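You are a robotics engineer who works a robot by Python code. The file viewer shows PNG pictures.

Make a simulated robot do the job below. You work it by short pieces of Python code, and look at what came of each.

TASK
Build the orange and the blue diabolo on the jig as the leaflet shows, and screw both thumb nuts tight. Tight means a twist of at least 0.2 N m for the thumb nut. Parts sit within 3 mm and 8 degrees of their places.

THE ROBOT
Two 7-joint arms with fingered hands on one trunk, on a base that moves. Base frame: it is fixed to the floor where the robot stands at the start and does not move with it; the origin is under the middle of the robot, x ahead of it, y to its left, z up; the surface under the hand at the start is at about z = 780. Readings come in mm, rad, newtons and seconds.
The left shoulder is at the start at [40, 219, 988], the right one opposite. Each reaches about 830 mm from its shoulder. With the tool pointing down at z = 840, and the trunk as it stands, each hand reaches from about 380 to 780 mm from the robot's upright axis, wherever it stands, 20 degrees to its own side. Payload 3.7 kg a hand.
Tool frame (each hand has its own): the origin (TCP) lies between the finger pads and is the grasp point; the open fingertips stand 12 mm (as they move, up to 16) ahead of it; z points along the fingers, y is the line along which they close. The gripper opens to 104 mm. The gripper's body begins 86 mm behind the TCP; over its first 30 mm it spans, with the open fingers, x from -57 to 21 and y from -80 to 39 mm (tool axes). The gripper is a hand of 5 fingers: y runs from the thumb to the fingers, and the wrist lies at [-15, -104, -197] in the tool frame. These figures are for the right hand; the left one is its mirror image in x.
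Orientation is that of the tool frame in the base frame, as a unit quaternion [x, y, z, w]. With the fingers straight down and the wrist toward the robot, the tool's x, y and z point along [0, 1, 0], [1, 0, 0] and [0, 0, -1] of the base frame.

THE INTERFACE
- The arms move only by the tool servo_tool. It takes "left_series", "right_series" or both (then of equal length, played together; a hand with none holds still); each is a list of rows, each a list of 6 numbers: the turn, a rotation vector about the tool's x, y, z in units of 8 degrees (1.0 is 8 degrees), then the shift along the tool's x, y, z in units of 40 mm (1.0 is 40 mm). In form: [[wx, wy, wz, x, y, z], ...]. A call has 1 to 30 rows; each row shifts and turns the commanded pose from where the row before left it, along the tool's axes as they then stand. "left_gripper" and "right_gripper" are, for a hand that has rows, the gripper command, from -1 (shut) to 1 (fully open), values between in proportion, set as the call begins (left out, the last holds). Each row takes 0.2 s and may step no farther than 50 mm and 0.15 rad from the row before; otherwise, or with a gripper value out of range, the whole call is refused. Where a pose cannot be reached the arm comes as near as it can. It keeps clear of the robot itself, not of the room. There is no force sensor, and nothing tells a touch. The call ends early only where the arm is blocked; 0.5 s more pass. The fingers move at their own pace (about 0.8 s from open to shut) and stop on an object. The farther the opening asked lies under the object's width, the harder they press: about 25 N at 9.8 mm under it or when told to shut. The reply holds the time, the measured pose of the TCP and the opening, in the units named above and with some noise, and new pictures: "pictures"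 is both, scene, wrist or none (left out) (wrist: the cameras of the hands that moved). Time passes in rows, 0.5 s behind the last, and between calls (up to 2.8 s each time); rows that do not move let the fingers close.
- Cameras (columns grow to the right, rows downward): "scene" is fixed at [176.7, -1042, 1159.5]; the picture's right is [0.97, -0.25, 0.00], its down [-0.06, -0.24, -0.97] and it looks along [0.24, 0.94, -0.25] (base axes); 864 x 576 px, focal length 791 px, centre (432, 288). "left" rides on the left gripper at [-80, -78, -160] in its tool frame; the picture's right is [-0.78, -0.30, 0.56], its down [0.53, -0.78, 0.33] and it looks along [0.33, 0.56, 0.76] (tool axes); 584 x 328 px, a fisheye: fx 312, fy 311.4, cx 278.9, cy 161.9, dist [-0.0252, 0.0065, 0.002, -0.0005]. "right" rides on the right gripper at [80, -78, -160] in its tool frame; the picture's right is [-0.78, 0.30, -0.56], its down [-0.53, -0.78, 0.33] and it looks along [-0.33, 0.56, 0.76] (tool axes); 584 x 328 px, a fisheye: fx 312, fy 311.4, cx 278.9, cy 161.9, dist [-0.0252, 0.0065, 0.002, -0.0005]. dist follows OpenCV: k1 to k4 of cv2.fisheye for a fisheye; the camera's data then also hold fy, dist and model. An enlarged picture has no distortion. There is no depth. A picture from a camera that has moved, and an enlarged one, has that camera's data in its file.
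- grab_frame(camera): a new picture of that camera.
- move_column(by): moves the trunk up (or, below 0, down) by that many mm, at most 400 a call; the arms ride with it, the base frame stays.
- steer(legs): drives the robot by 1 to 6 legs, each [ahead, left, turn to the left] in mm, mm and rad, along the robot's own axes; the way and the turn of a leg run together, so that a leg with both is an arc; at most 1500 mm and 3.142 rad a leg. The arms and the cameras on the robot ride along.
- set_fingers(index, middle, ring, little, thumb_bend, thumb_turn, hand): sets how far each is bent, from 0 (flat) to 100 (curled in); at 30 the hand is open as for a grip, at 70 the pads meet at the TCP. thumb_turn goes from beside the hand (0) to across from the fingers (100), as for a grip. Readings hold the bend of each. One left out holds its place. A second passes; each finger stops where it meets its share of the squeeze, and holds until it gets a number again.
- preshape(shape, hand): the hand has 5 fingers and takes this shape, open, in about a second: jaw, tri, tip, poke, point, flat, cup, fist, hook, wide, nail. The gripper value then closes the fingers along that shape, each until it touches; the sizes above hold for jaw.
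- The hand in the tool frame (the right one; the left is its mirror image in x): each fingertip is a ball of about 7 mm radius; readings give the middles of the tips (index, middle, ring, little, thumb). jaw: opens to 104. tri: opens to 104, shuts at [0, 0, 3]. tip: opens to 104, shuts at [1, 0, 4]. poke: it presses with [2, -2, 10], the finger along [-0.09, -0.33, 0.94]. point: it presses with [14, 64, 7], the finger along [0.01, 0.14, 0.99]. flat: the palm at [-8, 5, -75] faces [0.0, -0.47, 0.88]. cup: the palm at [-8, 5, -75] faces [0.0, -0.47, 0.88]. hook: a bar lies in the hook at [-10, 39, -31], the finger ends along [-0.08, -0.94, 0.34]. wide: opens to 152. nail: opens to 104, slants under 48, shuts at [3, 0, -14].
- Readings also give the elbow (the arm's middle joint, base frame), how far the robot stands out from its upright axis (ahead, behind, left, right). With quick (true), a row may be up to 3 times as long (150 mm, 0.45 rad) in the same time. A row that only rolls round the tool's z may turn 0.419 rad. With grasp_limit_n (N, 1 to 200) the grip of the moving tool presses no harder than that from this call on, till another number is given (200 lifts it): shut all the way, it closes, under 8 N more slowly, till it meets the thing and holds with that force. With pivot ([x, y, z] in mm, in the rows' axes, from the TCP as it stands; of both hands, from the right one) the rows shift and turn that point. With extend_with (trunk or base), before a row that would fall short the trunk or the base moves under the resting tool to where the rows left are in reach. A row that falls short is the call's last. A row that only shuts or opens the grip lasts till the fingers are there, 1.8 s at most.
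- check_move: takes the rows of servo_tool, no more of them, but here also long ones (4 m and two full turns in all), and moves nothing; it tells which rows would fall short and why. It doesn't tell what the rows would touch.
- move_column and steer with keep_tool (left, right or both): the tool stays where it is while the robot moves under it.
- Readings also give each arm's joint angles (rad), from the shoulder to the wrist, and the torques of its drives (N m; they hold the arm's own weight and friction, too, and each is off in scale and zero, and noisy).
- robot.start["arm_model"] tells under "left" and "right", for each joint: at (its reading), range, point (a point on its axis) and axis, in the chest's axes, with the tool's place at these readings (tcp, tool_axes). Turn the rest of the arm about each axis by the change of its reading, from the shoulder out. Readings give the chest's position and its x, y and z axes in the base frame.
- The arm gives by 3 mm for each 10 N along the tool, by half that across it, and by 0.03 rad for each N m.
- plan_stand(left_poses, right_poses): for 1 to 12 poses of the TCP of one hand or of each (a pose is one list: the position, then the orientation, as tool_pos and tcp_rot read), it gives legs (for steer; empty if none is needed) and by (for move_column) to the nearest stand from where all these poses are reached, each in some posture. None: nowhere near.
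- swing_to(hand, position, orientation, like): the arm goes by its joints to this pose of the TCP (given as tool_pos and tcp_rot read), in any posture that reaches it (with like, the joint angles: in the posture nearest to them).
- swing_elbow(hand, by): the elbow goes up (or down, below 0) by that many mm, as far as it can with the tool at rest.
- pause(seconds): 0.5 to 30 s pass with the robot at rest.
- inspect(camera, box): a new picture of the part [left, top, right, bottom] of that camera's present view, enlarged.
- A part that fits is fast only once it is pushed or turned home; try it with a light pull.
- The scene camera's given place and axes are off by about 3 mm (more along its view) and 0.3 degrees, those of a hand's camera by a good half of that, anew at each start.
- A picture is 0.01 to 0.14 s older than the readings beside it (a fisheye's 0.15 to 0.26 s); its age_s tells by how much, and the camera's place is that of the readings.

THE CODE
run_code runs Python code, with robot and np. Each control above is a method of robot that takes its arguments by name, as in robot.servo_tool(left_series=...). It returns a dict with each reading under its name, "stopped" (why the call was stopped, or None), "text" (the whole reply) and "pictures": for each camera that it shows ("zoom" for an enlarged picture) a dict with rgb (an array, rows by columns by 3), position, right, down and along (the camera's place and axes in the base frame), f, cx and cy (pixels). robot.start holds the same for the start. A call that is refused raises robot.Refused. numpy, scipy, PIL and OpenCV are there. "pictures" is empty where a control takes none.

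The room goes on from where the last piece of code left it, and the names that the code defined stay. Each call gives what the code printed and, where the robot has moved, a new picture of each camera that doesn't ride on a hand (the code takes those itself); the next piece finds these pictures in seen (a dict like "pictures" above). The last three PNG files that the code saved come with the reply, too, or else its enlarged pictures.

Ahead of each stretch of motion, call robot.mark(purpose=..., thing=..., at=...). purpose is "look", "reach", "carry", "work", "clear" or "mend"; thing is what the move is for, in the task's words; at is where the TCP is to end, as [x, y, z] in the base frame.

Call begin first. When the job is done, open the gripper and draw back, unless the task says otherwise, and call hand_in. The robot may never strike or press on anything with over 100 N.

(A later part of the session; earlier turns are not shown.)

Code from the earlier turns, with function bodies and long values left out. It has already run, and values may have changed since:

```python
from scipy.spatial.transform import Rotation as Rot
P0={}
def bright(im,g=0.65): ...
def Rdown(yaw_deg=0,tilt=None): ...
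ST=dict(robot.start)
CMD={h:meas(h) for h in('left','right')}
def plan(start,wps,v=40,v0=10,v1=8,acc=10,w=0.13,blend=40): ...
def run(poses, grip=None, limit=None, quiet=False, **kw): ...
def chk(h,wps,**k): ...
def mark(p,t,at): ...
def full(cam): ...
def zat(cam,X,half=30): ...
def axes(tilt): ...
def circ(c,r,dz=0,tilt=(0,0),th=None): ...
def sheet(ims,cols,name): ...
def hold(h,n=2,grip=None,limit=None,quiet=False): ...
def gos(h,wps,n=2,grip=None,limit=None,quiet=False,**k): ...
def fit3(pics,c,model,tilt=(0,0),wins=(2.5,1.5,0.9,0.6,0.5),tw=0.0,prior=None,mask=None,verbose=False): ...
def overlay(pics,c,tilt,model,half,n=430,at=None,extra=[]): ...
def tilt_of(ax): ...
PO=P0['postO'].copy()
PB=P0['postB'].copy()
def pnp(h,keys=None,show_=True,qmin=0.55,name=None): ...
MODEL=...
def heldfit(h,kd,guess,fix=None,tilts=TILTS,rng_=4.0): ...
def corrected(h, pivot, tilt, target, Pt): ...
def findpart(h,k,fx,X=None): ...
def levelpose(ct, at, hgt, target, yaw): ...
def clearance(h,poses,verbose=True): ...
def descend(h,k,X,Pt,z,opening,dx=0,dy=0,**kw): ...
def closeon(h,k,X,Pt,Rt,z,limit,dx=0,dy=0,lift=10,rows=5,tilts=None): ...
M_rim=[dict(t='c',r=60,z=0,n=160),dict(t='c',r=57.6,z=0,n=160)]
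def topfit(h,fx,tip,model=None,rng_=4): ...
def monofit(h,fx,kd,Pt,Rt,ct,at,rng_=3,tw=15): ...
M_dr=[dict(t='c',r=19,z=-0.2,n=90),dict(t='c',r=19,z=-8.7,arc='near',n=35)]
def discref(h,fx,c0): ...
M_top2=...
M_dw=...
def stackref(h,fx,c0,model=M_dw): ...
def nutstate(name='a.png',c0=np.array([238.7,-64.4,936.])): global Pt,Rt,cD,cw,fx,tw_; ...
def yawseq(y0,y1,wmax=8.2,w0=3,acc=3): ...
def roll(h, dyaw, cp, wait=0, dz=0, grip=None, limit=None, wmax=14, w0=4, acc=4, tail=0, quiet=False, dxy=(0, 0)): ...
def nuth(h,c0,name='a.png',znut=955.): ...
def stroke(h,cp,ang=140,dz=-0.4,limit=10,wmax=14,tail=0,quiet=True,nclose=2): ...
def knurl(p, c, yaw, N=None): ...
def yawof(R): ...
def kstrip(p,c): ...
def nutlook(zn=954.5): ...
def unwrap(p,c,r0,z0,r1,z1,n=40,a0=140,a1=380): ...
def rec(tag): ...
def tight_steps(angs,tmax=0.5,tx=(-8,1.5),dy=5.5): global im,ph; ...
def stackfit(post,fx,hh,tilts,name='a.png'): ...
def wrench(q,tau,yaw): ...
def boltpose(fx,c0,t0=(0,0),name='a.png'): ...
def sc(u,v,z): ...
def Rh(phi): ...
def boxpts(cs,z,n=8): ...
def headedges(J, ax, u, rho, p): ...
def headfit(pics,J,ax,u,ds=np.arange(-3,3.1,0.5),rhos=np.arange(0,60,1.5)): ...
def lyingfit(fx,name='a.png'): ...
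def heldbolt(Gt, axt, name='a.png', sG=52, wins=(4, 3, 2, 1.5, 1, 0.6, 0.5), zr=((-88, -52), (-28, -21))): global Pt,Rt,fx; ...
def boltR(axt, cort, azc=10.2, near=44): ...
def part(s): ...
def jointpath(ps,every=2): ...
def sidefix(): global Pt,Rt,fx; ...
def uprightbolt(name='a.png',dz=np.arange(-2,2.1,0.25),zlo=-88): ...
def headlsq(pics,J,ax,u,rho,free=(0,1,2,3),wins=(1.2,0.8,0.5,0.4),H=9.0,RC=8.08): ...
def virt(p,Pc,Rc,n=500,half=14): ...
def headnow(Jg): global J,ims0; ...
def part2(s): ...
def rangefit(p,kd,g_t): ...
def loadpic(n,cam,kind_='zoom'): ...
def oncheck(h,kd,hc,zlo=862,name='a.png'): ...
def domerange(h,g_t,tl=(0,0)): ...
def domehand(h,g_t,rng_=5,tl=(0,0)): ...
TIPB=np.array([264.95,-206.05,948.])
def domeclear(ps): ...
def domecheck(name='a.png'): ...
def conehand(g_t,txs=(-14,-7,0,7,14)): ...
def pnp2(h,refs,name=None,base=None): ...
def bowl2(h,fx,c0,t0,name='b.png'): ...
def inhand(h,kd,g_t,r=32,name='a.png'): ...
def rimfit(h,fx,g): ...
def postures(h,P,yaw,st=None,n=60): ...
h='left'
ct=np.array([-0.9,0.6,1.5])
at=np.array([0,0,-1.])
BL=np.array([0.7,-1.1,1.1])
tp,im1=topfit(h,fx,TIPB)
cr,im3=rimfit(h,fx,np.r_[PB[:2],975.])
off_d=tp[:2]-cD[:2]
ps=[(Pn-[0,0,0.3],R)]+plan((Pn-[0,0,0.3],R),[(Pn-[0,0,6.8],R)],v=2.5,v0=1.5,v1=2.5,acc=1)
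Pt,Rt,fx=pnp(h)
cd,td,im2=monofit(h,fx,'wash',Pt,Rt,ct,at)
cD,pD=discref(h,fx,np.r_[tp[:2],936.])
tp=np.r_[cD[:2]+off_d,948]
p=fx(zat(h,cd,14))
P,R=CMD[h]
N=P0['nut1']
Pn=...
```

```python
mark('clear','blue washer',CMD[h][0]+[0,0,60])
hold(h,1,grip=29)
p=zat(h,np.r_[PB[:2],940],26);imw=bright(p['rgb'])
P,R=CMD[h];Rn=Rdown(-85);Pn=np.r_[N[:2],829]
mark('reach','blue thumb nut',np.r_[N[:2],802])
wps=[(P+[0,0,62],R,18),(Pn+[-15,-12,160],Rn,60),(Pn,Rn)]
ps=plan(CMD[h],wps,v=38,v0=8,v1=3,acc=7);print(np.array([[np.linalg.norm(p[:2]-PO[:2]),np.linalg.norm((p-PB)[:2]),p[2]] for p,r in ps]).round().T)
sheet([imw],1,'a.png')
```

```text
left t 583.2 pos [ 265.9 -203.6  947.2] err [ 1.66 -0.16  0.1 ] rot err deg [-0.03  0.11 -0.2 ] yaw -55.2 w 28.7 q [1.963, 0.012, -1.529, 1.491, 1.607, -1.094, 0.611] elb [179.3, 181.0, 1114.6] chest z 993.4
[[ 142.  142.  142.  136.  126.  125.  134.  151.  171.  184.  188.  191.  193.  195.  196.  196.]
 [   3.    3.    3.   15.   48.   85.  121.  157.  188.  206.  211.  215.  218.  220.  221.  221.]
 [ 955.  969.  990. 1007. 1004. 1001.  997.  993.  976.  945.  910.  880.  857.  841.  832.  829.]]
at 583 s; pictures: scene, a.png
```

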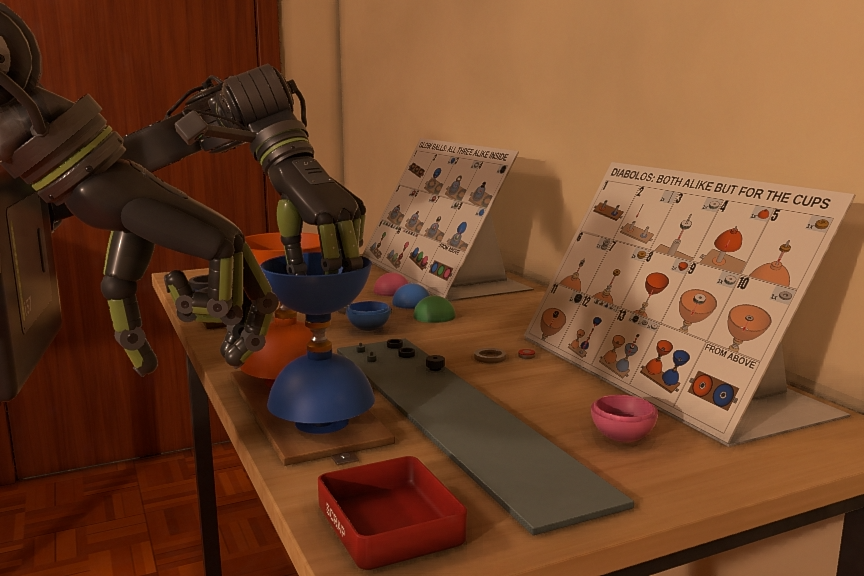

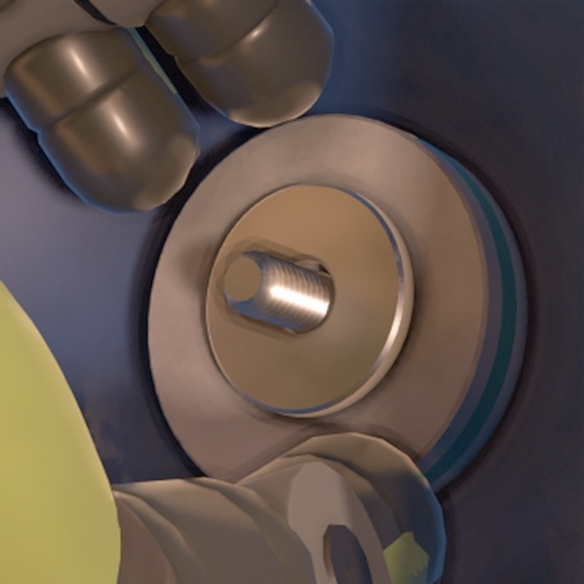

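```python
wps=[(P+[0,0,66],R,18),(Pn+[-15,-12,168],Rn,60),(Pn,Rn)]
gos(h,wps,n=3,v=38,v0=8,v1=3,acc=7)
Pt,Rt,fx=pnp(h);X,ims=findpart(h,'nut1',fx,N)
sheet(ims+[bright(full(h)['rgb'])],3,'a.png');print(MODEL['nut'])
```

```text
left t 587.2 pos [435.8 -65.  827.6] err [ 1.22 -0.58 -1.4 ] rot err deg [ 0.23  0.01 -0.07] yaw -85.1 w 28.0 q [1.534, 0.098, -1.332, 0.803, 1.847, -1.265, -0.836] elb [204.9, 210.7, 990.5] chest z 994.1
pnp [] true TCP [435.19 -64.7  827.76] -cmd [ 0.61 -0.27 -1.24] sd [2. 2. 2.] rot [0. 0. 0.] res None
nut1 two-view [434.91 -62.69 804.09] [-1.12 -0.3 ] [0.3, 0.67, 0.42] hand only [433.99 -62.51 804.4 ] [0.56] vs map [-0.59  1.92]
[{'t': 'c', 'r': 12.8, 'z': -0.2, 'n': 70}, {'t': 'c', 'r': 3.3, 'z': 0, 'n': 30}, {'t': 's', 'r': 12.8, 'z0': -10.3, 'z1': -0.8999999999999999, 'n': 8, 'cam': 'scene'}, {'t': 'c', 'r': 12.8, 'z': -11, 'arc': 'near', 'n': 35}, {'t': 'c', 'r': 8, 'z': -15.4, 'arc': 'near', 'n': 20, 'cam': 'scene'}]
at 587 s; pictures: scene, a.png
```

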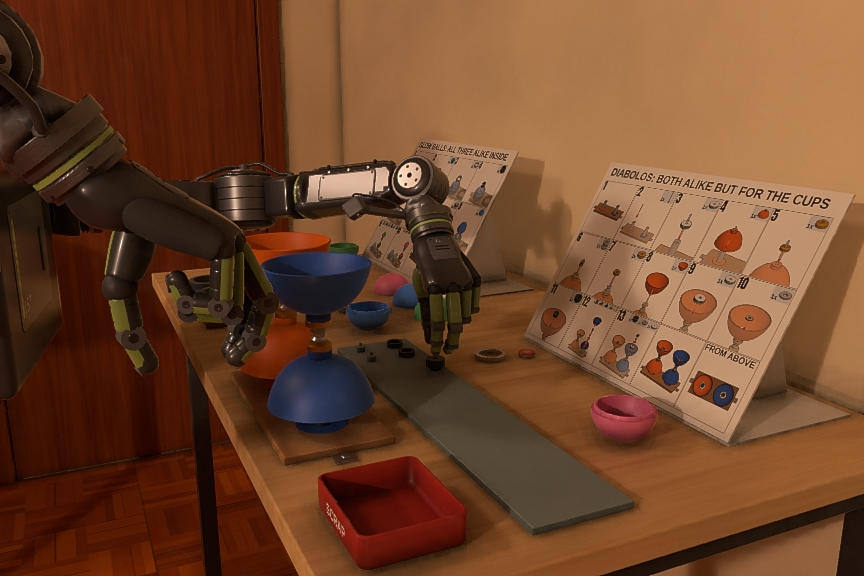

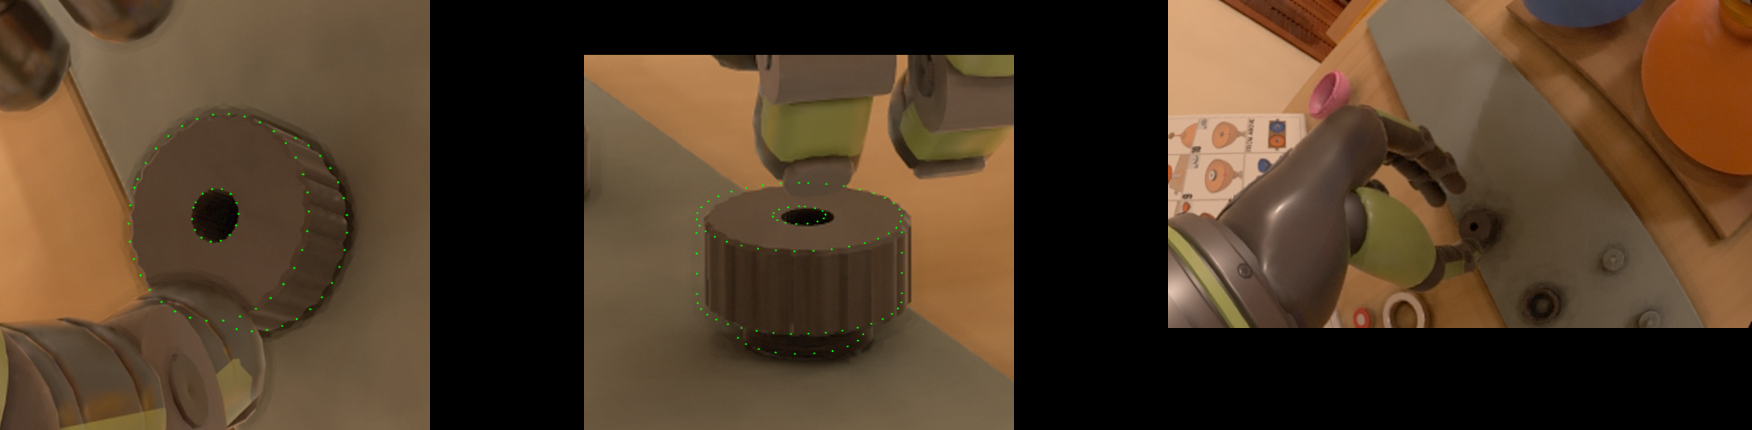

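```python
X=np.r_[434.4,-62.6,804.4]
X,Pt,Rt=descend(h,'nut1',X,Pt+[0,0,0.7],802.0,35,dx=-0.3,dy=1.0,n=3)
```

```text
left t 589.1 pos [435.7 -62.5 803.5] err [2.12 0.85 0.96] rot err deg [ 0.23  0.01 -0.07] yaw -85.1 w 32.5 q [1.499, 0.112, -1.368, 0.82, 1.857, -1.216, -0.855] elb [205.6, 214.7, 979.2] chest z 997.0
pnp [] true TCP [435.05 -63.22 802.9 ] -cmd [1.47 0.13 0.35] sd [2. 2. 2.] rot [0. 0. 0.] res None
nut1 two-view [434.4  -63.74 804.46] [-2.36  0.09] [0.63, 0.31, 0.14] hand only [434.34 -63.74 804.4 ] [0.61] vs map [-0.24  0.68]
in tool [-0.74  0.45 -1.51] [[-8.8, 24.6, 4.2], [9.4, 24.6, 3.8], [25.6, -6.9, -55.9], [36.5, -8.0, -61.9], [-0.2, -25.4, 2.6]]
at 589 s; pictures: scene, b.png
```

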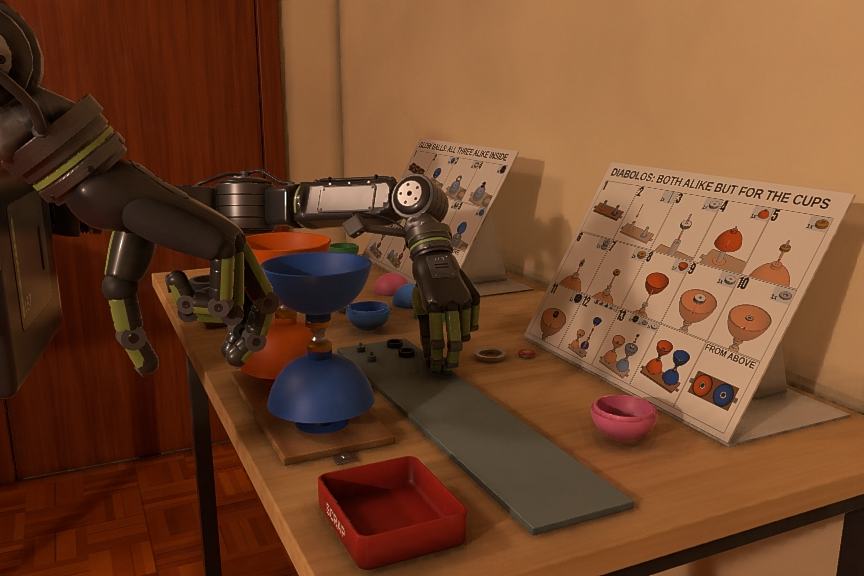

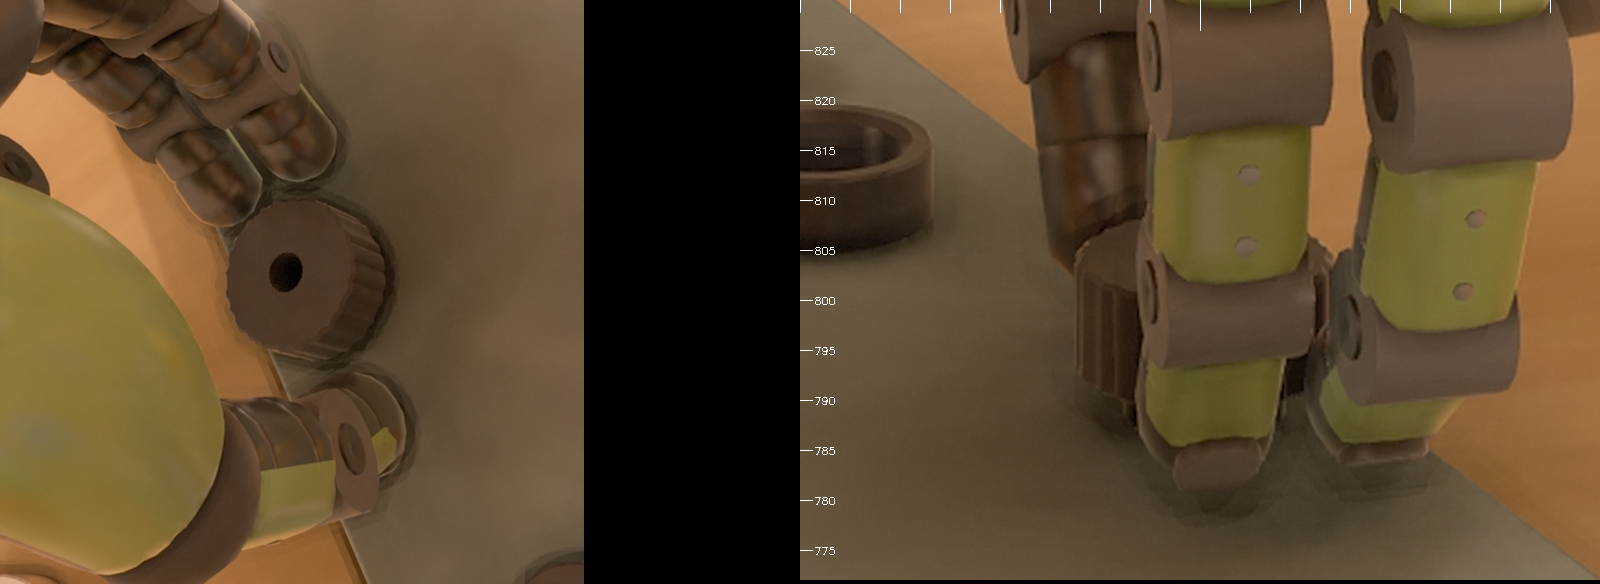

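```python
mark('carry','blue thumb nut',TIPB+[0,0,8])
ct,at=closeon(h,'nut1',X,Pt,Rt,802.0,10,dx=-0.3,dy=1.0,lift=12,rows=4)
ct2,at2=inhand(h,'nut',ct,r=24,name='b.png')
print(ST[h+'_joint torques'])
```

```text
left t 590.4 pos [434.5 -64.3 800.6] err [ 1.83  0.59 -1.05] rot err deg [ 0.23  0.01 -0.07] yaw -85.1 w 17.5 q [1.497, 0.11, -1.37, 0.822, 1.855, -1.215, -0.853] elb [200.9, 212.6, 978.0] chest z 997.0
[[-8.8, 18.2, 4.2], [9.2, 18.3, 4.2], [26.2, -8.3, -59.6], [35.9, -8.0, -64.6], [-1.4, -14.4, 3.6]]
left t 591.9 pos [435.1 -64.4 813. ] err [ 2.43  0.49 -0.65] rot err deg [ 0.23  0.01 -0.07] yaw -85.1 w 18.7 q [1.515, 0.11, -1.361, 0.824, 1.857, -1.232, -0.841] elb [205.9, 215.2, 980.5] chest z 997.0
[[-9.4, 17.5, 4.0], [9.2, 16.3, 4.2], [24.5, -5.0, -66.2], [37.2, -5.4, -70.0], [-1.3, -16.4, 3.7]]
pnp [] true TCP [434.53 -64.58 812.89] -cmd [ 1.87  0.32 -0.76] sd [2. 2. 2.] rot [0. 0. 0.] res None
nut1 [433.34 -65.53 817.65] [3.1  2.41] [0.61, 0.25, 0.14] in tool [-1.27  0.83 -4.77] axis in tool [2.22 3.07]
in hand [-0.16  2.   -2.61] [1.2 2.8] [0.61]
[16.76, -0.6, 5.64, 2.44, 0.6, 0.45, 0.23]
at 592 s; pictures: scene, a.png, b.png
```

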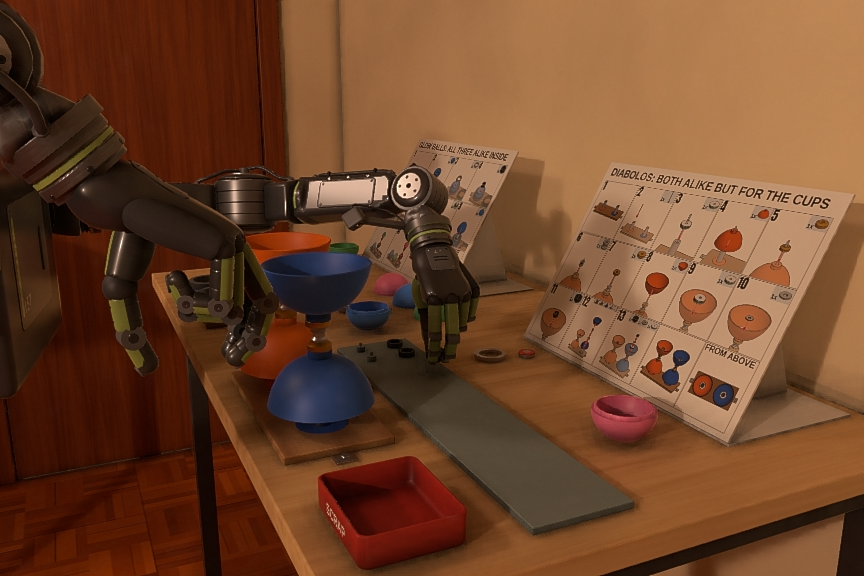

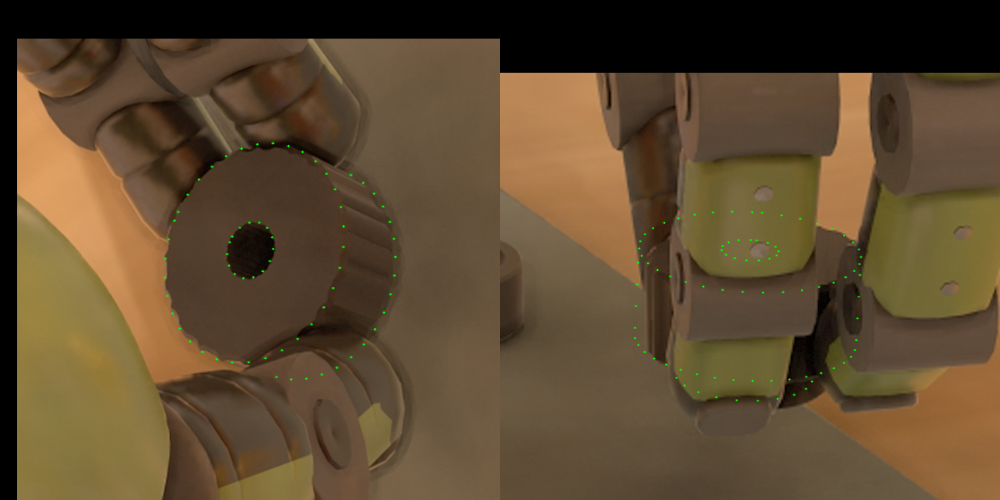

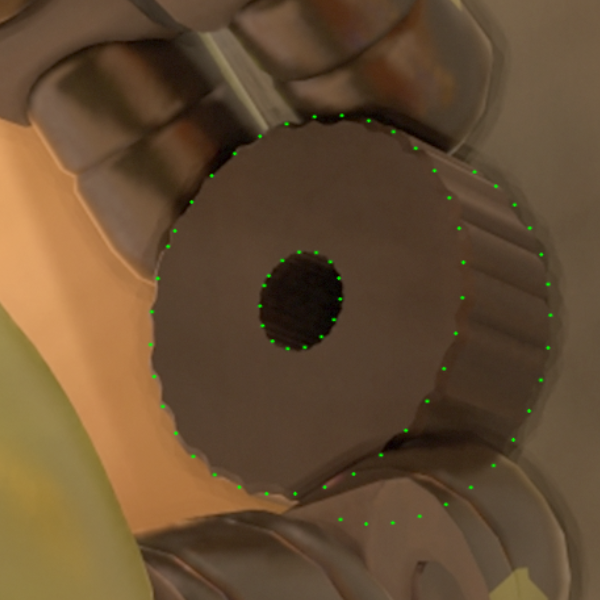

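```python
ct,at=ct2,at2;P,R=CMD[h]
TIPL=np.array([264.7,-205.3,948.])
for y0 in (5,-5,-15):
    Pn,Rn=levelpose(ct,at,15.6,TIPL+[0,0,20],y0);Pn=Pn-BL
    wps=[(P+[0,0,130],R,70),(np.array([375,-115,1025.]),Rdown(-55),50),(Pn+[0,0,42],Rn,25),(Pn,Rn)]
    ps=plan(CMD[h],wps,v=38,v0=8,v1=3,acc=6)
    print(y0,len(ps),chk(h,wps)[:160]);clearance(h,ps)
y0=-5
Pn,Rn=levelpose(ct,at,15.6,TIPL+[0,0,20],y0)
wps=[(P+[0,0,130],R,70),(np.array([375,-115,1025.]),Rdown(-55),50),(Pn+[0,0,42],Rn,25),(Pn,Rn)]
ps=plan(CMD[h],wps)+[(np.r_[TIPL[:2],953],Rdown(y)) for y in np.arange(-5,-136,-10)]
jointpath(ps,1)
print(robot.start['arm_model']['left']['range'])
```

```text
5 23 every row is in reach
left fingertips at the last pose, as now bent (base frame): [[280.0, -212.0, 977.0], [279.0, -194.0, 977.0], [252.0, -181.0, 1046.0], [251
clearance [(('cam', 'bowlO'), 45), (('stalk', 'bowlO'), 54), (('base', 'bowlB'), 79), (('fore', 'bowlO'), 98)] elbow [ 118.   89. 1185.] q [ 2.26 -0.29 -1.67  1.31  1.59 -1.54  1.64]
-5 21 every row is in reach
left fingertips at the last pose, as now bent (base frame): [[279.0, -215.0, 977.0], [280.0, -197.0, 977.0], [256.0, -180.0, 1046.0], [257
clearance [(('cam', 'bowlO'), 45), (('stalk', 'bowlO'), 54), (('base', 'bowlB'), 79), (('base', 'bowlO'), 95)] elbow [ 127.  109. 1185.] q [ 2.24 -0.22 -1.66  1.39  1.56 -1.45  1.53]
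-15 20 every row is in reach
left fingertips at the last pose, as now bent (base frame): [[277.0, -217.0, 977.0], [281.0, -200.0, 977.0], [260.0, -179.0, 1046.0], [263
clearance [(('cam', 'bowlO'), 45), (('stalk', 'bowlO'), 54), (('base', 'bowlB'), 79), (('base', 'bowlO'), 91)] elbow [ 136.  129. 1181.] q [ 2.21 -0.15 -1.63  1.45  1.53 -1.36  1.39]
0 [433. -65. 823.] [ 1.53  0.11 -1.36  0.82  1.86 -1.24 -0.84] e 0.000 elbow [203. 212. 978.] cam [346.   6. 983.] head [492. -62. 820.]
1 [433. -65. 842.] [ 1.56  0.1  -1.35  0.81  1.87 -1.27 -0.83] e 0.000 elbow [203. 210. 988.] cam [ 346.    6. 1002.] head [492. -62. 839.]
2 [433. -65. 870.] [ 1.61  0.09 -1.33  0.79  1.89 -1.31 -0.82] e 0.000 elbow [ 203.  206. 1004.] cam [ 346.    6. 1030.] head [492. -62. 867.]
3 [431. -66. 908.] [ 1.67  0.07 -1.32  0.74  1.91 -1.37 -0.81] e 0.000 elbow [ 201.  199. 1025.] cam [ 345.    4. 1068.] head [491. -63. 905.]
4 [424. -72. 942.] [ 1.73  0.05 -1.31  0.74  1.92 -1.4  -0.74] e 0.000 elbow [ 199.  195. 1044.] cam [ 336.   -4. 1102.] head [483. -68. 939.]
5 [415. -80. 965.] [ 1.78  0.09 -1.33  0.85  1.88 -1.35 -0.53] e 0.000 elbow [ 196.  206. 1057.] cam [ 319.  -23. 1125.] head [473. -68. 962.]
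6 [403. -91. 986.] [ 1.83  0.11 -1.35  0.96  1.85 -1.3  -0.32] e 0.000 elbow [ 192.  213. 1072.] cam [ 301.  -46. 1146.] head [459. -72. 982.]
7 [ 388. -103. 1003.] [ 1.88  0.12 -1.38  1.05  1.8  -1.27 -0.1 ] e 0.000 elbow [ 187.  215. 1089.] cam [ 281.  -71. 1163.] head [ 442.  -78. 1000.]
8 [ 371. -118. 1016.] [ 1.94  0.11 -1.42  1.14  1.76 -1.25  0.13] e 0.000 elbow [ 180.  213. 1106.] cam [ 261.  -99. 1176.] head [ 421.  -86. 1013.]
9 [ 358. -128. 1021.] [ 1.99  0.1  -1.46  1.21  1.71 -1.24  0.34] e 0.000 elbow [ 175.  210. 1120.] cam [ 245. -123. 1181.] head [ 404.  -91. 1018.]
10 [ 344. -140. 1024.] [ 2.04  0.08 -1.5   1.27  1.66 -1.24  0.55] e 0.000 elbow [ 168.  203. 1134.] cam [ 230. -148. 1182.] head [ 385.  -96. 1021.]
11 [ 329. -152. 1024.] [ 2.09  0.05 -1.53  1.32  1.62 -1.26  0.75] e 0.000 elbow [ 160.  192. 1147.] cam [ 216. -174. 1182.] head [ 364. -104. 1022.]
12 [ 313. -165. 1024.] [ 2.14 -0.   -1.56  1.35  1.59 -1.3   0.94] e 0.000 elbow [ 152.  176. 1160.] cam [ 202. -201. 1180.] head [ 342. -113. 1021.]
13 [ 297. -177. 1024.] [ 2.19 -0.06 -1.58  1.35  1.58 -1.36  1.12] e 0.000 elbow [ 142.  157. 1171.] cam [ 190. -227. 1179.] head [ 320. -122. 1021.]
14 [ 281. -190. 1023.] [ 2.24 -0.13 -1.59  1.33  1.58 -1.42  1.27] e 0.000 elbow [ 131.  135. 1180.] cam [ 180. -252. 1178.] head [ 297. -133. 1021.]
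15 [ 272. -198. 1021.] [ 2.27 -0.19 -1.61  1.3   1.59 -1.48  1.4 ] e 0.000 elbow [ 122.  116. 1185.] cam [ 178. -271. 1175.] head [ 281. -139. 1019.]
16 [ 263. -205. 1005.] [ 2.26 -0.22 -1.62  1.33  1.59 -1.48  1.47] e 0.000 elbow [ 121.  108. 1182.] cam [ 170. -280. 1160.] head [ 270. -146. 1003.]
17 [ 263. -205.  988.] [ 2.24 -0.22 -1.64  1.37  1.57 -1.46  1.51] e 0.000 elbow [ 125.  108. 1177.] cam [ 170. -280. 1143.] head [ 270. -146.  986.]
18 [ 263. -205.  981.] [ 2.24 -0.22 -1.65  1.38  1.56 -1.45  1.52] e 0.000 elbow [ 127.  108. 1175.] cam [ 170. -280. 1135.] head [ 270. -146.  979.]
19 [ 265. -205.  953.] [ 2.18 -0.21 -1.68  1.4   1.55 -1.41  1.55] e 0.000 elbow [ 138.  110. 1161.] cam [ 180. -278. 1113.] head [ 272. -146.  950.]
20 [ 265. -205.  953.] [ 2.15 -0.16 -1.66  1.45  1.53 -1.33  1.4 ] e 0.000 elbow [ 146.  128. 1156.] cam [ 169. -262. 1113.] head [ 282. -148.  950.]
21 [ 265. -205.  953.] [ 2.11 -0.1  -1.64  1.49  1.52 -1.25  1.24] e 0.000 elbow [ 155.  145. 1149.] cam [ 160. -245. 1113.] head [ 292. -152.  950.]
22 [ 265. -205.  953.] [ 2.07 -0.06 -1.61  1.51  1.53 -1.18  1.05] e 0.000 elbow [ 163.  159. 1139.] cam [ 155. -226. 1113.] head [ 301. -158.  950.]
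23 [ 265. -205.  953.] [ 2.02 -0.02 -1.58  1.5   1.56 -1.13  0.84] e 0.000 elbow [ 170.  170. 1127.] cam [ 153. -207. 1113.] head [ 308. -165.  950.]
24 [ 265. -205.  953.] [ 1.97  0.   -1.54  1.48  1.62 -1.09  0.61] e 0.000 elbow [ 177.  178. 1113.] cam [ 154. -187. 1113.] head [ 315. -173.  950.]
25 [ 265. -205.  953.] [ 1.92  0.01 -1.49  1.44  1.69 -1.08  0.37] e 0.000 elbow [ 184.  181. 1098.] cam [ 159. -168. 1113.] head [ 320. -182.  950.]
26 [ 265. -205.  953.] [ 1.87  0.01 -1.44  1.38  1.77 -1.11  0.12] e 0.000 elbow [ 188.  180. 1083.] cam [ 167. -151. 1113.] head [ 323. -192.  950.]
27 [ 265. -205.  953.] [ 1.82 -0.01 -1.39  1.3   1.85 -1.16 -0.13] e 0.000 elbow [ 192.  173. 1070.] cam [ 178. -135. 1113.] head [ 324. -202.  950.]
28 [ 265. -205.  953.] [ 1.78 -0.05 -1.35  1.21  1.93 -1.24 -0.37] e 0.000 elbow [ 194.  162. 1059.] cam [ 192. -121. 1113.] head [ 324. -213.  950.]
29 [ 265. -205.  953.] [ 1.76 -0.1  -1.31  1.1   1.99 -1.34 -0.59] e 0.000 elbow [ 193.  147. 1052.] cam [ 208. -109. 1113.] head [ 322. -223.  950.]
30 [ 265. -205.  953.] [ 1.75 -0.16 -1.28  0.96  2.04 -1.45 -0.81] e 0.000 elbow [ 190.  128. 1048.] cam [ 225. -101. 1113.] head [ 318. -232.  950.]
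31 [ 265. -205.  953.] [ 1.75 -0.24 -1.25  0.81  2.08 -1.58 -1.03] e 0.000 elbow [ 184.  104. 1049.] cam [ 244.  -96. 1113.] head [ 312. -241.  950.]
32 [ 265. -205.  953.] [ 1.77 -0.34 -1.24  0.61  2.11 -1.72 -1.25] e 0.000 elbow [ 172.   74. 1053.] cam [ 263.  -94. 1113.] head [ 305. -249.  950.]
[[-1.15192, 2.96706], [-0.40143, 2.56563], [-2.56563, 2.56563], [0.03491, 2.51327], [-2.86234, 2.86234], [-2.00713, 2.00713], [-3.00197, 3.00197]]
at 592 s; pictures: scene
```

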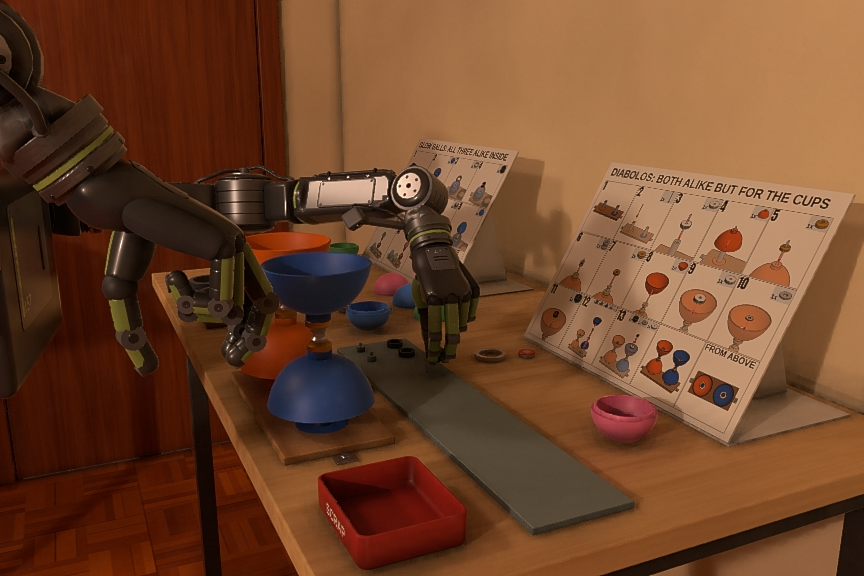

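```python
Pn,Rn=levelpose(ct,at,15.6,TIPL+[0,0,20],-5);Pn=Pn-np.array([1.2,-0.6,0.5])
wps=[(P+[0,0,130],R,70),(np.array([375,-115,1025.]),Rdown(-55),50),(Pn+[0,0,42],Rn,25),(Pn,Rn)]
gos(h,wps,n=3,v=38,v0=8,v1=3,acc=6)
Pt,Rt,fx=pnp(h)
tp,im1=topfit(h,fx,TIPL,M_top2)
cd,td,im2=monofit(h,fx,'nut',Pt,Rt,ct,at)
cD,pD=stackref(h,fx,np.r_[tp[:2],936.])
print('bot-tip',cd-15.6*axes(td)[:,2]-tp,ST[h+'_joint torques'])
sheet([im1,im2,overlay([pD],cD,(0,0),M_dw,28,n=500)[0]],3,'a.png')
```

```text
left t 596.8 pos [ 261.5 -203.2  980.6] err [-0.16  1.12  0.2 ] rot err deg [ 0.06 -0.07 -0.03] yaw -5.1 w 18.0 q [2.243, -0.208, -1.634, 1.382, 1.56, -1.466, 1.511] elb [127.8, 112.6, 1178.7] chest z 987.7
pnp [] true TCP [ 262.21 -203.63  980.52] -cmd [0.55 0.69 0.12] sd [2. 2. 2.] rot [0. 0. 0.] res None
tip [ 265.36 -205.56  948.  ] [0.5]
nut [ 263.77 -204.06  983.23] [ 0.46 -0.39] [0.61] in tool [-0.23  1.73 -2.63]
disc [ 265.58 -205.46  936.  ] [0.7]
bot-tip [-1.48  1.62 19.63] [10.35, 6.96, 5.16, -2.52, -0.75, -0.02, 0.18]
at 597 s; pictures: scene, a.png
```

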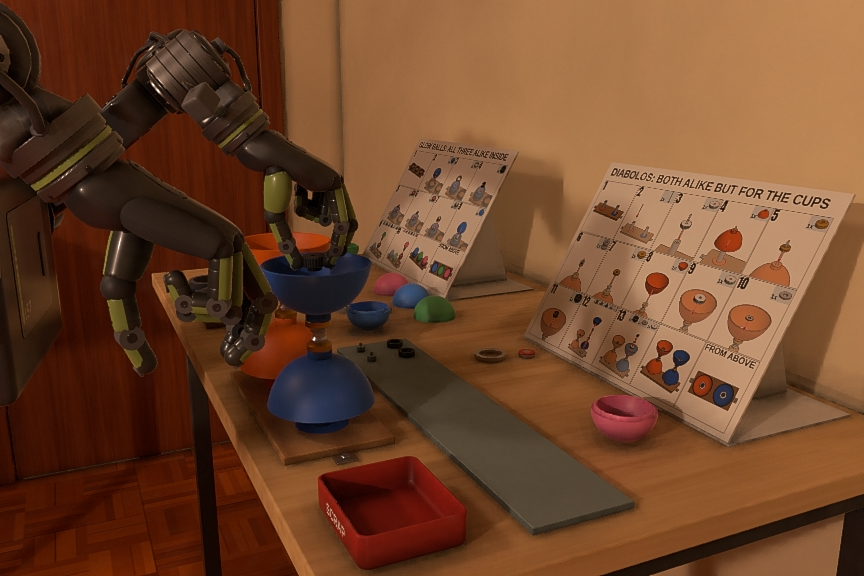

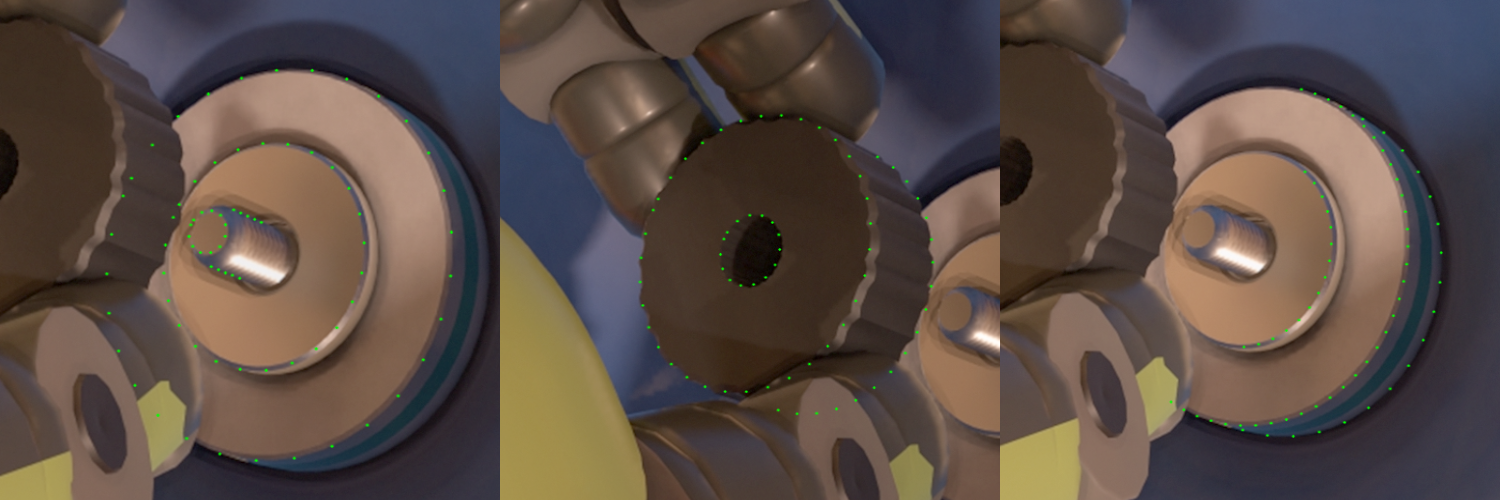

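```python
c2,t2,q2,pa,pb=heldfit(h,'nut',cd,fx,tilts=[tuple(td)],rng_=3);print(c2,np.degrees(t2),q2,Rt.T@(c2-Pt))
pr=zat('scene',np.r_[PB[:2],965],72);cr_,tr_,qr_=fit3([pr,fx(zat(h,np.r_[PB[:2],975],75))],np.r_[PB[:2],975.],M_rim,wins=(2,1.5,1,.7,.5));print('rim',cr_,np.degrees(tr_),qr_)
sheet(overlay([pa,pb],c2,t2,MODEL['nut'],26,n=500)+overlay([pr],cr_,tr_,M_rim,70,n=500),3,'a.png')
```

```text
[ 263.4  -204.55  984.53] [ 1.32 -1.7 ] [0.46, 0.59, 0.19] [-0.73  1.47 -3.95]
rim [ 264.89 -207.51  976.33] [-0.02  0.47] [0.33, 0.16]
at 597 s; pictures: a.png
```

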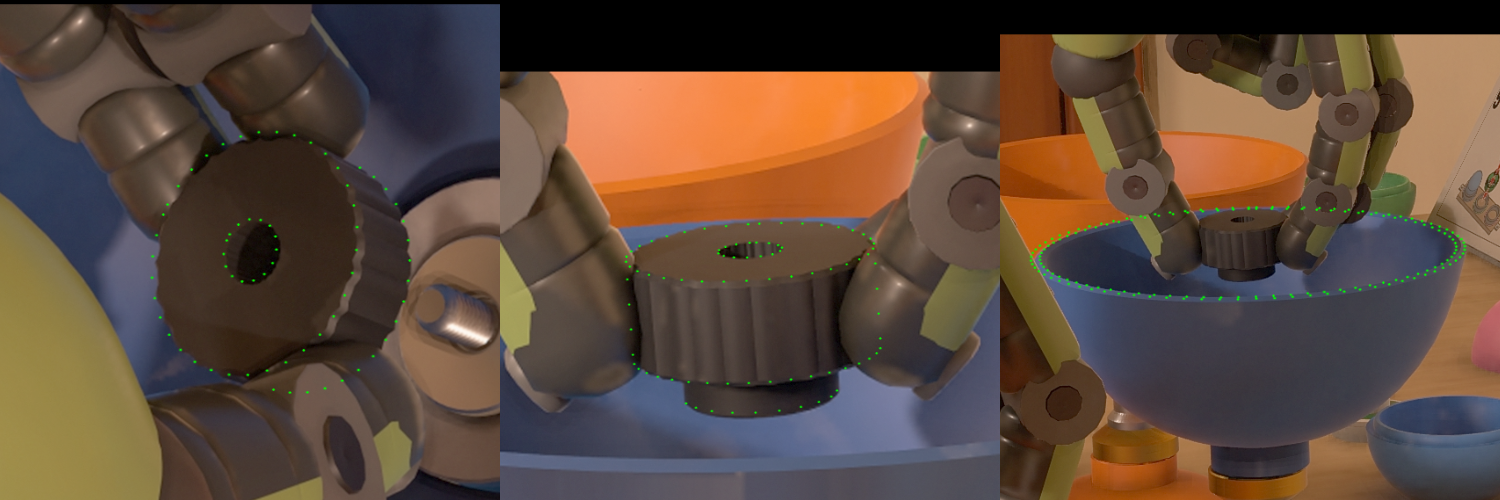

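```python
off_d=tp[:2]-cD[:2]
ct=np.array([-0.45,1.6,-3.2]);tm=np.radians([0.9,-1.0]);at=Rt.T@axes(tm)[:,2]
bot=tp+[-1.7,1.3,20.8]
Pn,Rn=corrected(h,bot,tm*0.8,tp+[0,0,3.0],Pt+[0,0,0.6])
gos(h,[(Pn+[0,0,9],Rn,4),(Pn,Rn)],n=3,v=7,v0=4,v1=2,acc=3)
C0=np.array([265.3,-205.6,936.])
nutstate(c0=C0);print(Pt,off_d)
```

```text
left t 598.5 pos [ 263.3 -206.2  963.4] err [-0.23 -0.73  0.79] rot err deg [ 0.24 -0.11  0.05] yaw -5.0 w 18.0 q [2.171, -0.211, -1.609, 1.395, 1.496, -1.487, 1.534] elb [140.1, 111.4, 1157.1] chest z 987.8
pnp [] true TCP [ 263.82 -206.24  962.75] -cmd [ 0.29 -0.77  0.15] sd [2. 2. 2.] rot [0. 0. 0.] res None
disc [ 265.01 -205.01  936.  ] [0.76]
nut [ 264.99 -206.99  966.01] [ 2.11 -1.49] [0.51] in tool [-0.61  1.36 -3.21]
offset [ 0.38 -1.41  2.42] [[-9.4, 17.5, 4.0], [9.2, 16.3, 4.2], [24.5, -5.0, -66.2], [37.2, -5.4, -70.0], [-1.3, -16.4, 3.7]] [10.94, 6.08, 5.58, -1.82, -0.73, 0.01, 0.23]
[ 263.82 -206.24  962.75] [-0.23 -0.1 ]
at 599 s; pictures: scene, a.png
```

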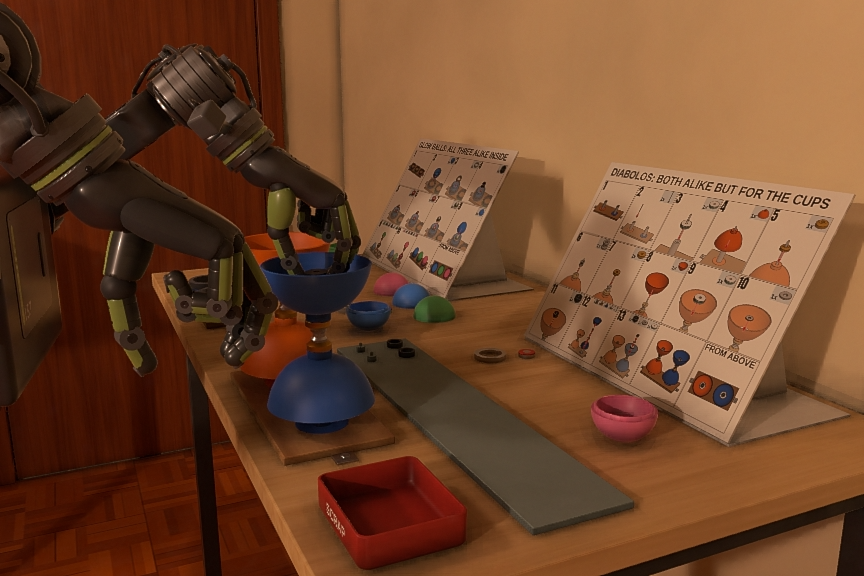

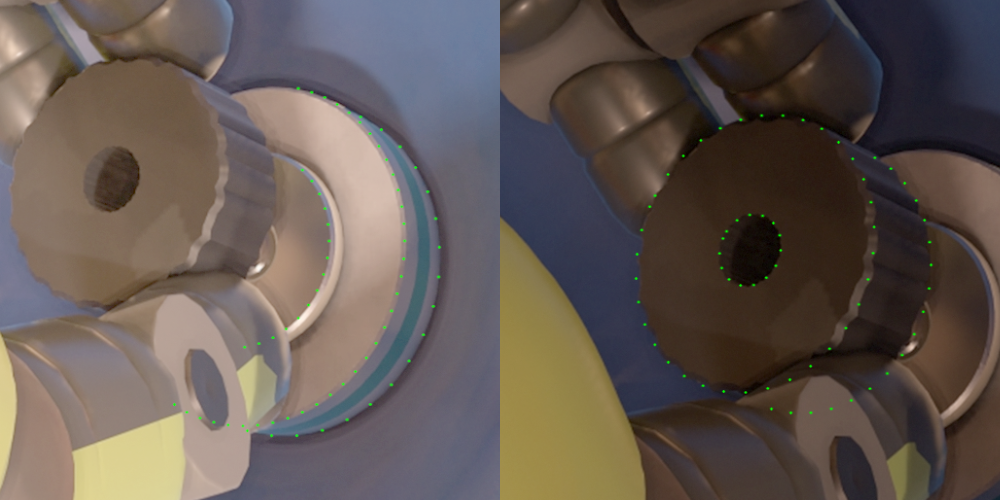

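```python
P,R=CMD[h];Pn=P+[-0.1,1.5,0]
ps=[(Pn,R),(Pn-[0,0,0.5],R)]+plan((Pn-[0,0,0.5],R),[(Pn-[0,0,8.0],R)],v=2.5,v0=1.5,v1=1.5,acc=1)
run({h:ps+[ps[-1]]})
nutstate('b.png',c0=C0);print(Pt)
a,im,p,c=nuth(h,C0,'a.png',958.)
```

```text
left t 600.0 pos [ 263.  -204.1  953.9] err [-0.43 -0.13 -0.71] rot err deg [ 0.24 -0.11  0.05] yaw -5.0 w 18.0 q [2.161, -0.204, -1.618, 1.419, 1.484, -1.48, 1.555] elb [143.9, 113.1, 1160.2] chest z 987.8
pnp [] true TCP [ 263.1  -204.08  954.42] -cmd [-0.33 -0.12 -0.19] sd [2. 2. 2.] rot [0. 0. 0.] res None
disc [ 263.53 -205.15  936.  ] [0.71]
nut [ 264.21 -204.87  957.67] [ 1.21 -1.56] [0.59] in tool [-0.66  1.3  -3.21]
offset [ 1.11  0.61 -5.92] [[-9.4, 17.5, 4.0], [9.2, 16.3, 4.2], [24.5, -5.0, -66.2], [37.2, -5.4, -70.0], [-1.3, -16.4, 3.7]] [10.78, 6.31, 5.28, -1.75, -0.8, 0.05, 0.25]
[ 263.1  -204.08  954.42]
disc [ 263.49 -205.19  936.  ] [0.72] nut top over disc 22.80 [0.55] side 0.20 nut in tool [-1.17  0.78 -4.37] w 18.0 tq7 0.25
at 600 s; pictures: scene, b.png, a.png
```

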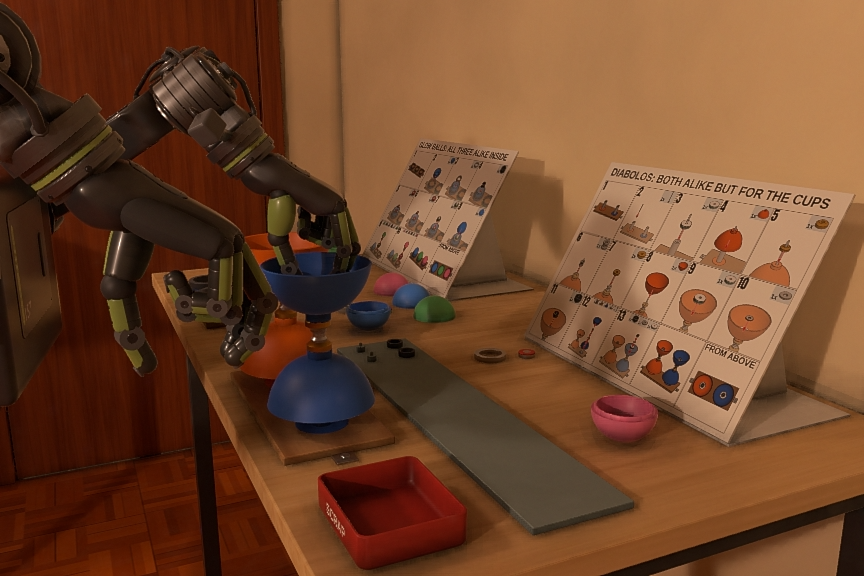

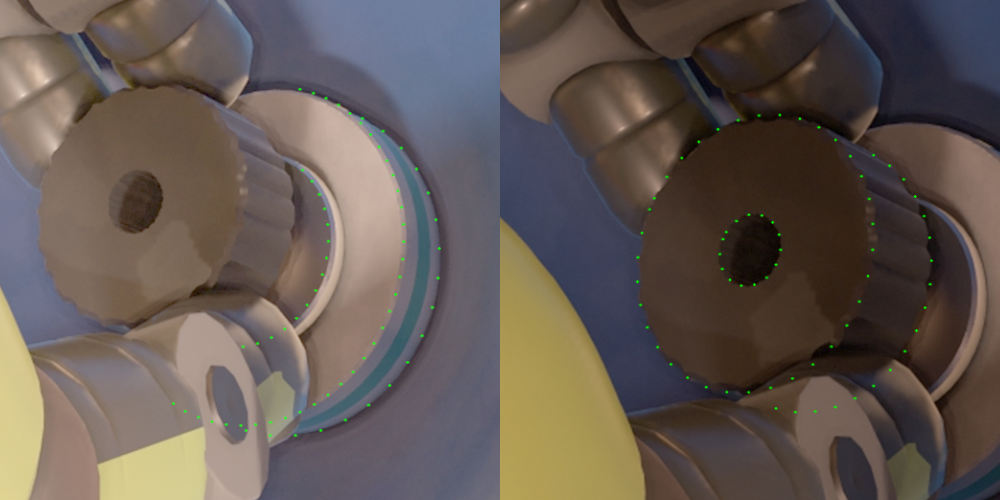

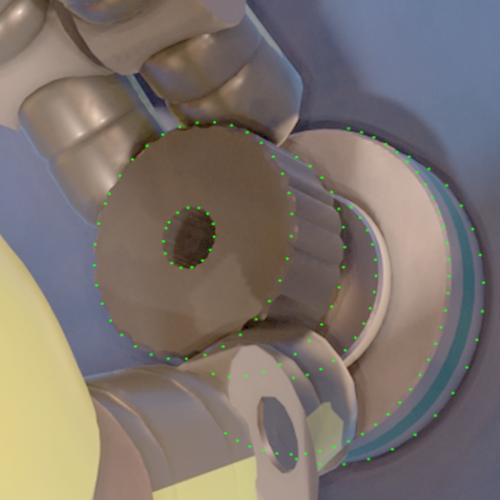

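```python
mark('work','blue thumb nut',CMD[h][0]-[0,0,4])
P,R=CMD[h];print('tool tilt',np.degrees(tilt_of(-R[:,2])))
A=P+R@np.array([-0.7,1.2,4.]);print('axis cmd',A)
def about(P,R,A,deg,d=(0,0,0)):
    Rz=Rot.from_euler('z',deg,degrees=True).as_matrix();return (A+Rz@(P-A)+np.array(d,float),Rz@R)
d0=np.array([0.8,-0.2,-1.0]);ys=np.array(yawseq(0,110,8.2,4,4));print(ys)
ps=[(P+d0,R)]+[about(P,R,A,-y,d0-[0,0,0.3*y/110]) for y in ys]
run({h:ps+[ps[-1]]});A=A+d0
print(ST[h+'_joint torques'],ST[h+'_fingertips'])
a,im,p,c=nuth(h,C0,'a.png',958.)
```

```text
tool tilt [ 0.23 -2.1 ]
axis cmd [ 264.71 -204.75  950.65]
[  3.85  11.56  19.46  27.36  35.25  43.15  51.05  58.95  66.85  74.75  82.64  90.54  98.44 106.15 110.  ]
left t 603.7 pos [ 265.9 -202.6  953.5] err [-0.79  1.42  0.19] rot err deg [ 0.08  0.16 -0.45] yaw -115.4 w 17.5 q [1.812, -0.122, -1.37, 0.97, 2.19, -1.389, -0.859] elb [190.1, 140.1, 1066.1] chest z 989.4
[14.53, 1.85, 6.37, 0.68, 0.56, 0.57, 0.2] [[-9.4, 17.5, 4.0], [9.2, 16.3, 4.2], [24.5, -5.0, -66.2], [37.2, -5.4, -70.0], [0.2, -15.6, 3.8]]
disc [ 265.63 -203.38  936.  ] [0.65] nut top over disc 21.60 [0.58] side 0.36 nut in tool [-0.83  0.73 -3.89] w 17.5 tq7 0.2
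at 604 s; pictures: scene, a.png
```

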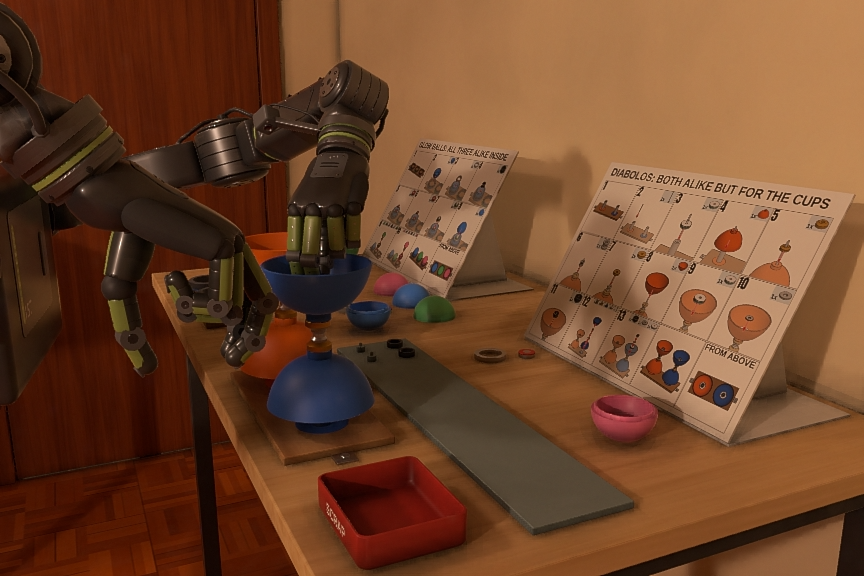

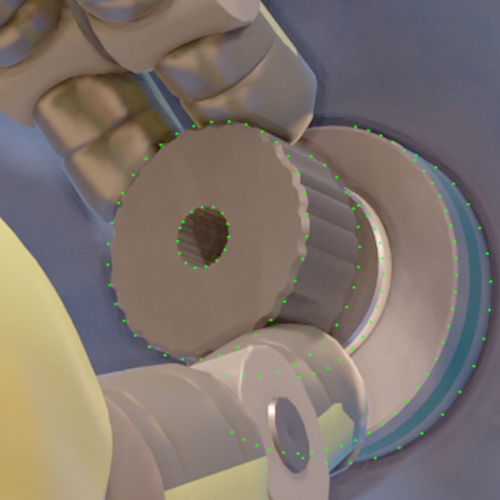

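```python
cp=np.array([-0.5,1.0,0.]);A=np.array([265.4,-205.6,953.6])
P,R=CMD[h];Rn=Rdown(-5);Pn=A-Rn@cp
ps=[(P,R)]*2+plan((P,R),[(Pn,Rn)],v=40,v0=20,v1=20,acc=20,w=0.145)
run({h:ps},{h:36})
a,im0,p,c=nuth(h,C0,None,957.6)
stroke(h,cp,ang=110,wmax=8.4,nclose=2,limit=12,dz=-0.3)
a,im,p,c=nuth(h,C0,None,957.3);sheet([im0,im],2,'a.png')
```

```text
left t 608.3 pos [ 265.  -202.6  954.2] err [0.55 2.41 0.6 ] rot err deg [ 0.15 -0.33  0.38] yaw -4.6 w 34.8 q [2.204, -0.208, -1.672, 1.389, 1.571, -1.421, 1.532] elb [134.2, 115.8, 1168.4] chest z 988.3
disc [ 264.28 -205.02  936.  ] [0.72] nut top over disc 20.78 [0.57] side 0.00 nut in tool [-0.97 -0.76 -2.76] w 34.8 tq7 0.19
left t 613.1 pos [ 266.2 -205.8  953.9] err [-0.08 -0.89  0.6 ] rot err deg [-0.22  0.05 -0.18] yaw -115.2 w 18.4 q [1.848, -0.141, -1.424, 0.944, 2.232, -1.388, -0.869] elb [187.7, 135.0, 1076.0] chest z 989.1
   tq [14.73, 2.21, 5.88, 0.12, 0.62, 0.29, 0.19] [[-9.3, 15.9, 4.1], [8.5, 15.5, 3.9]] [-0.2, -17.4, 3.4]
disc [ 265.5 -204.2  936. ] [0.7] nut top over disc 21.53 [0.53] side 0.35 nut in tool [-1.45 -0.41 -3.92] w 18.4 tq7 0.19
at 613 s; pictures: scene, a.png
```

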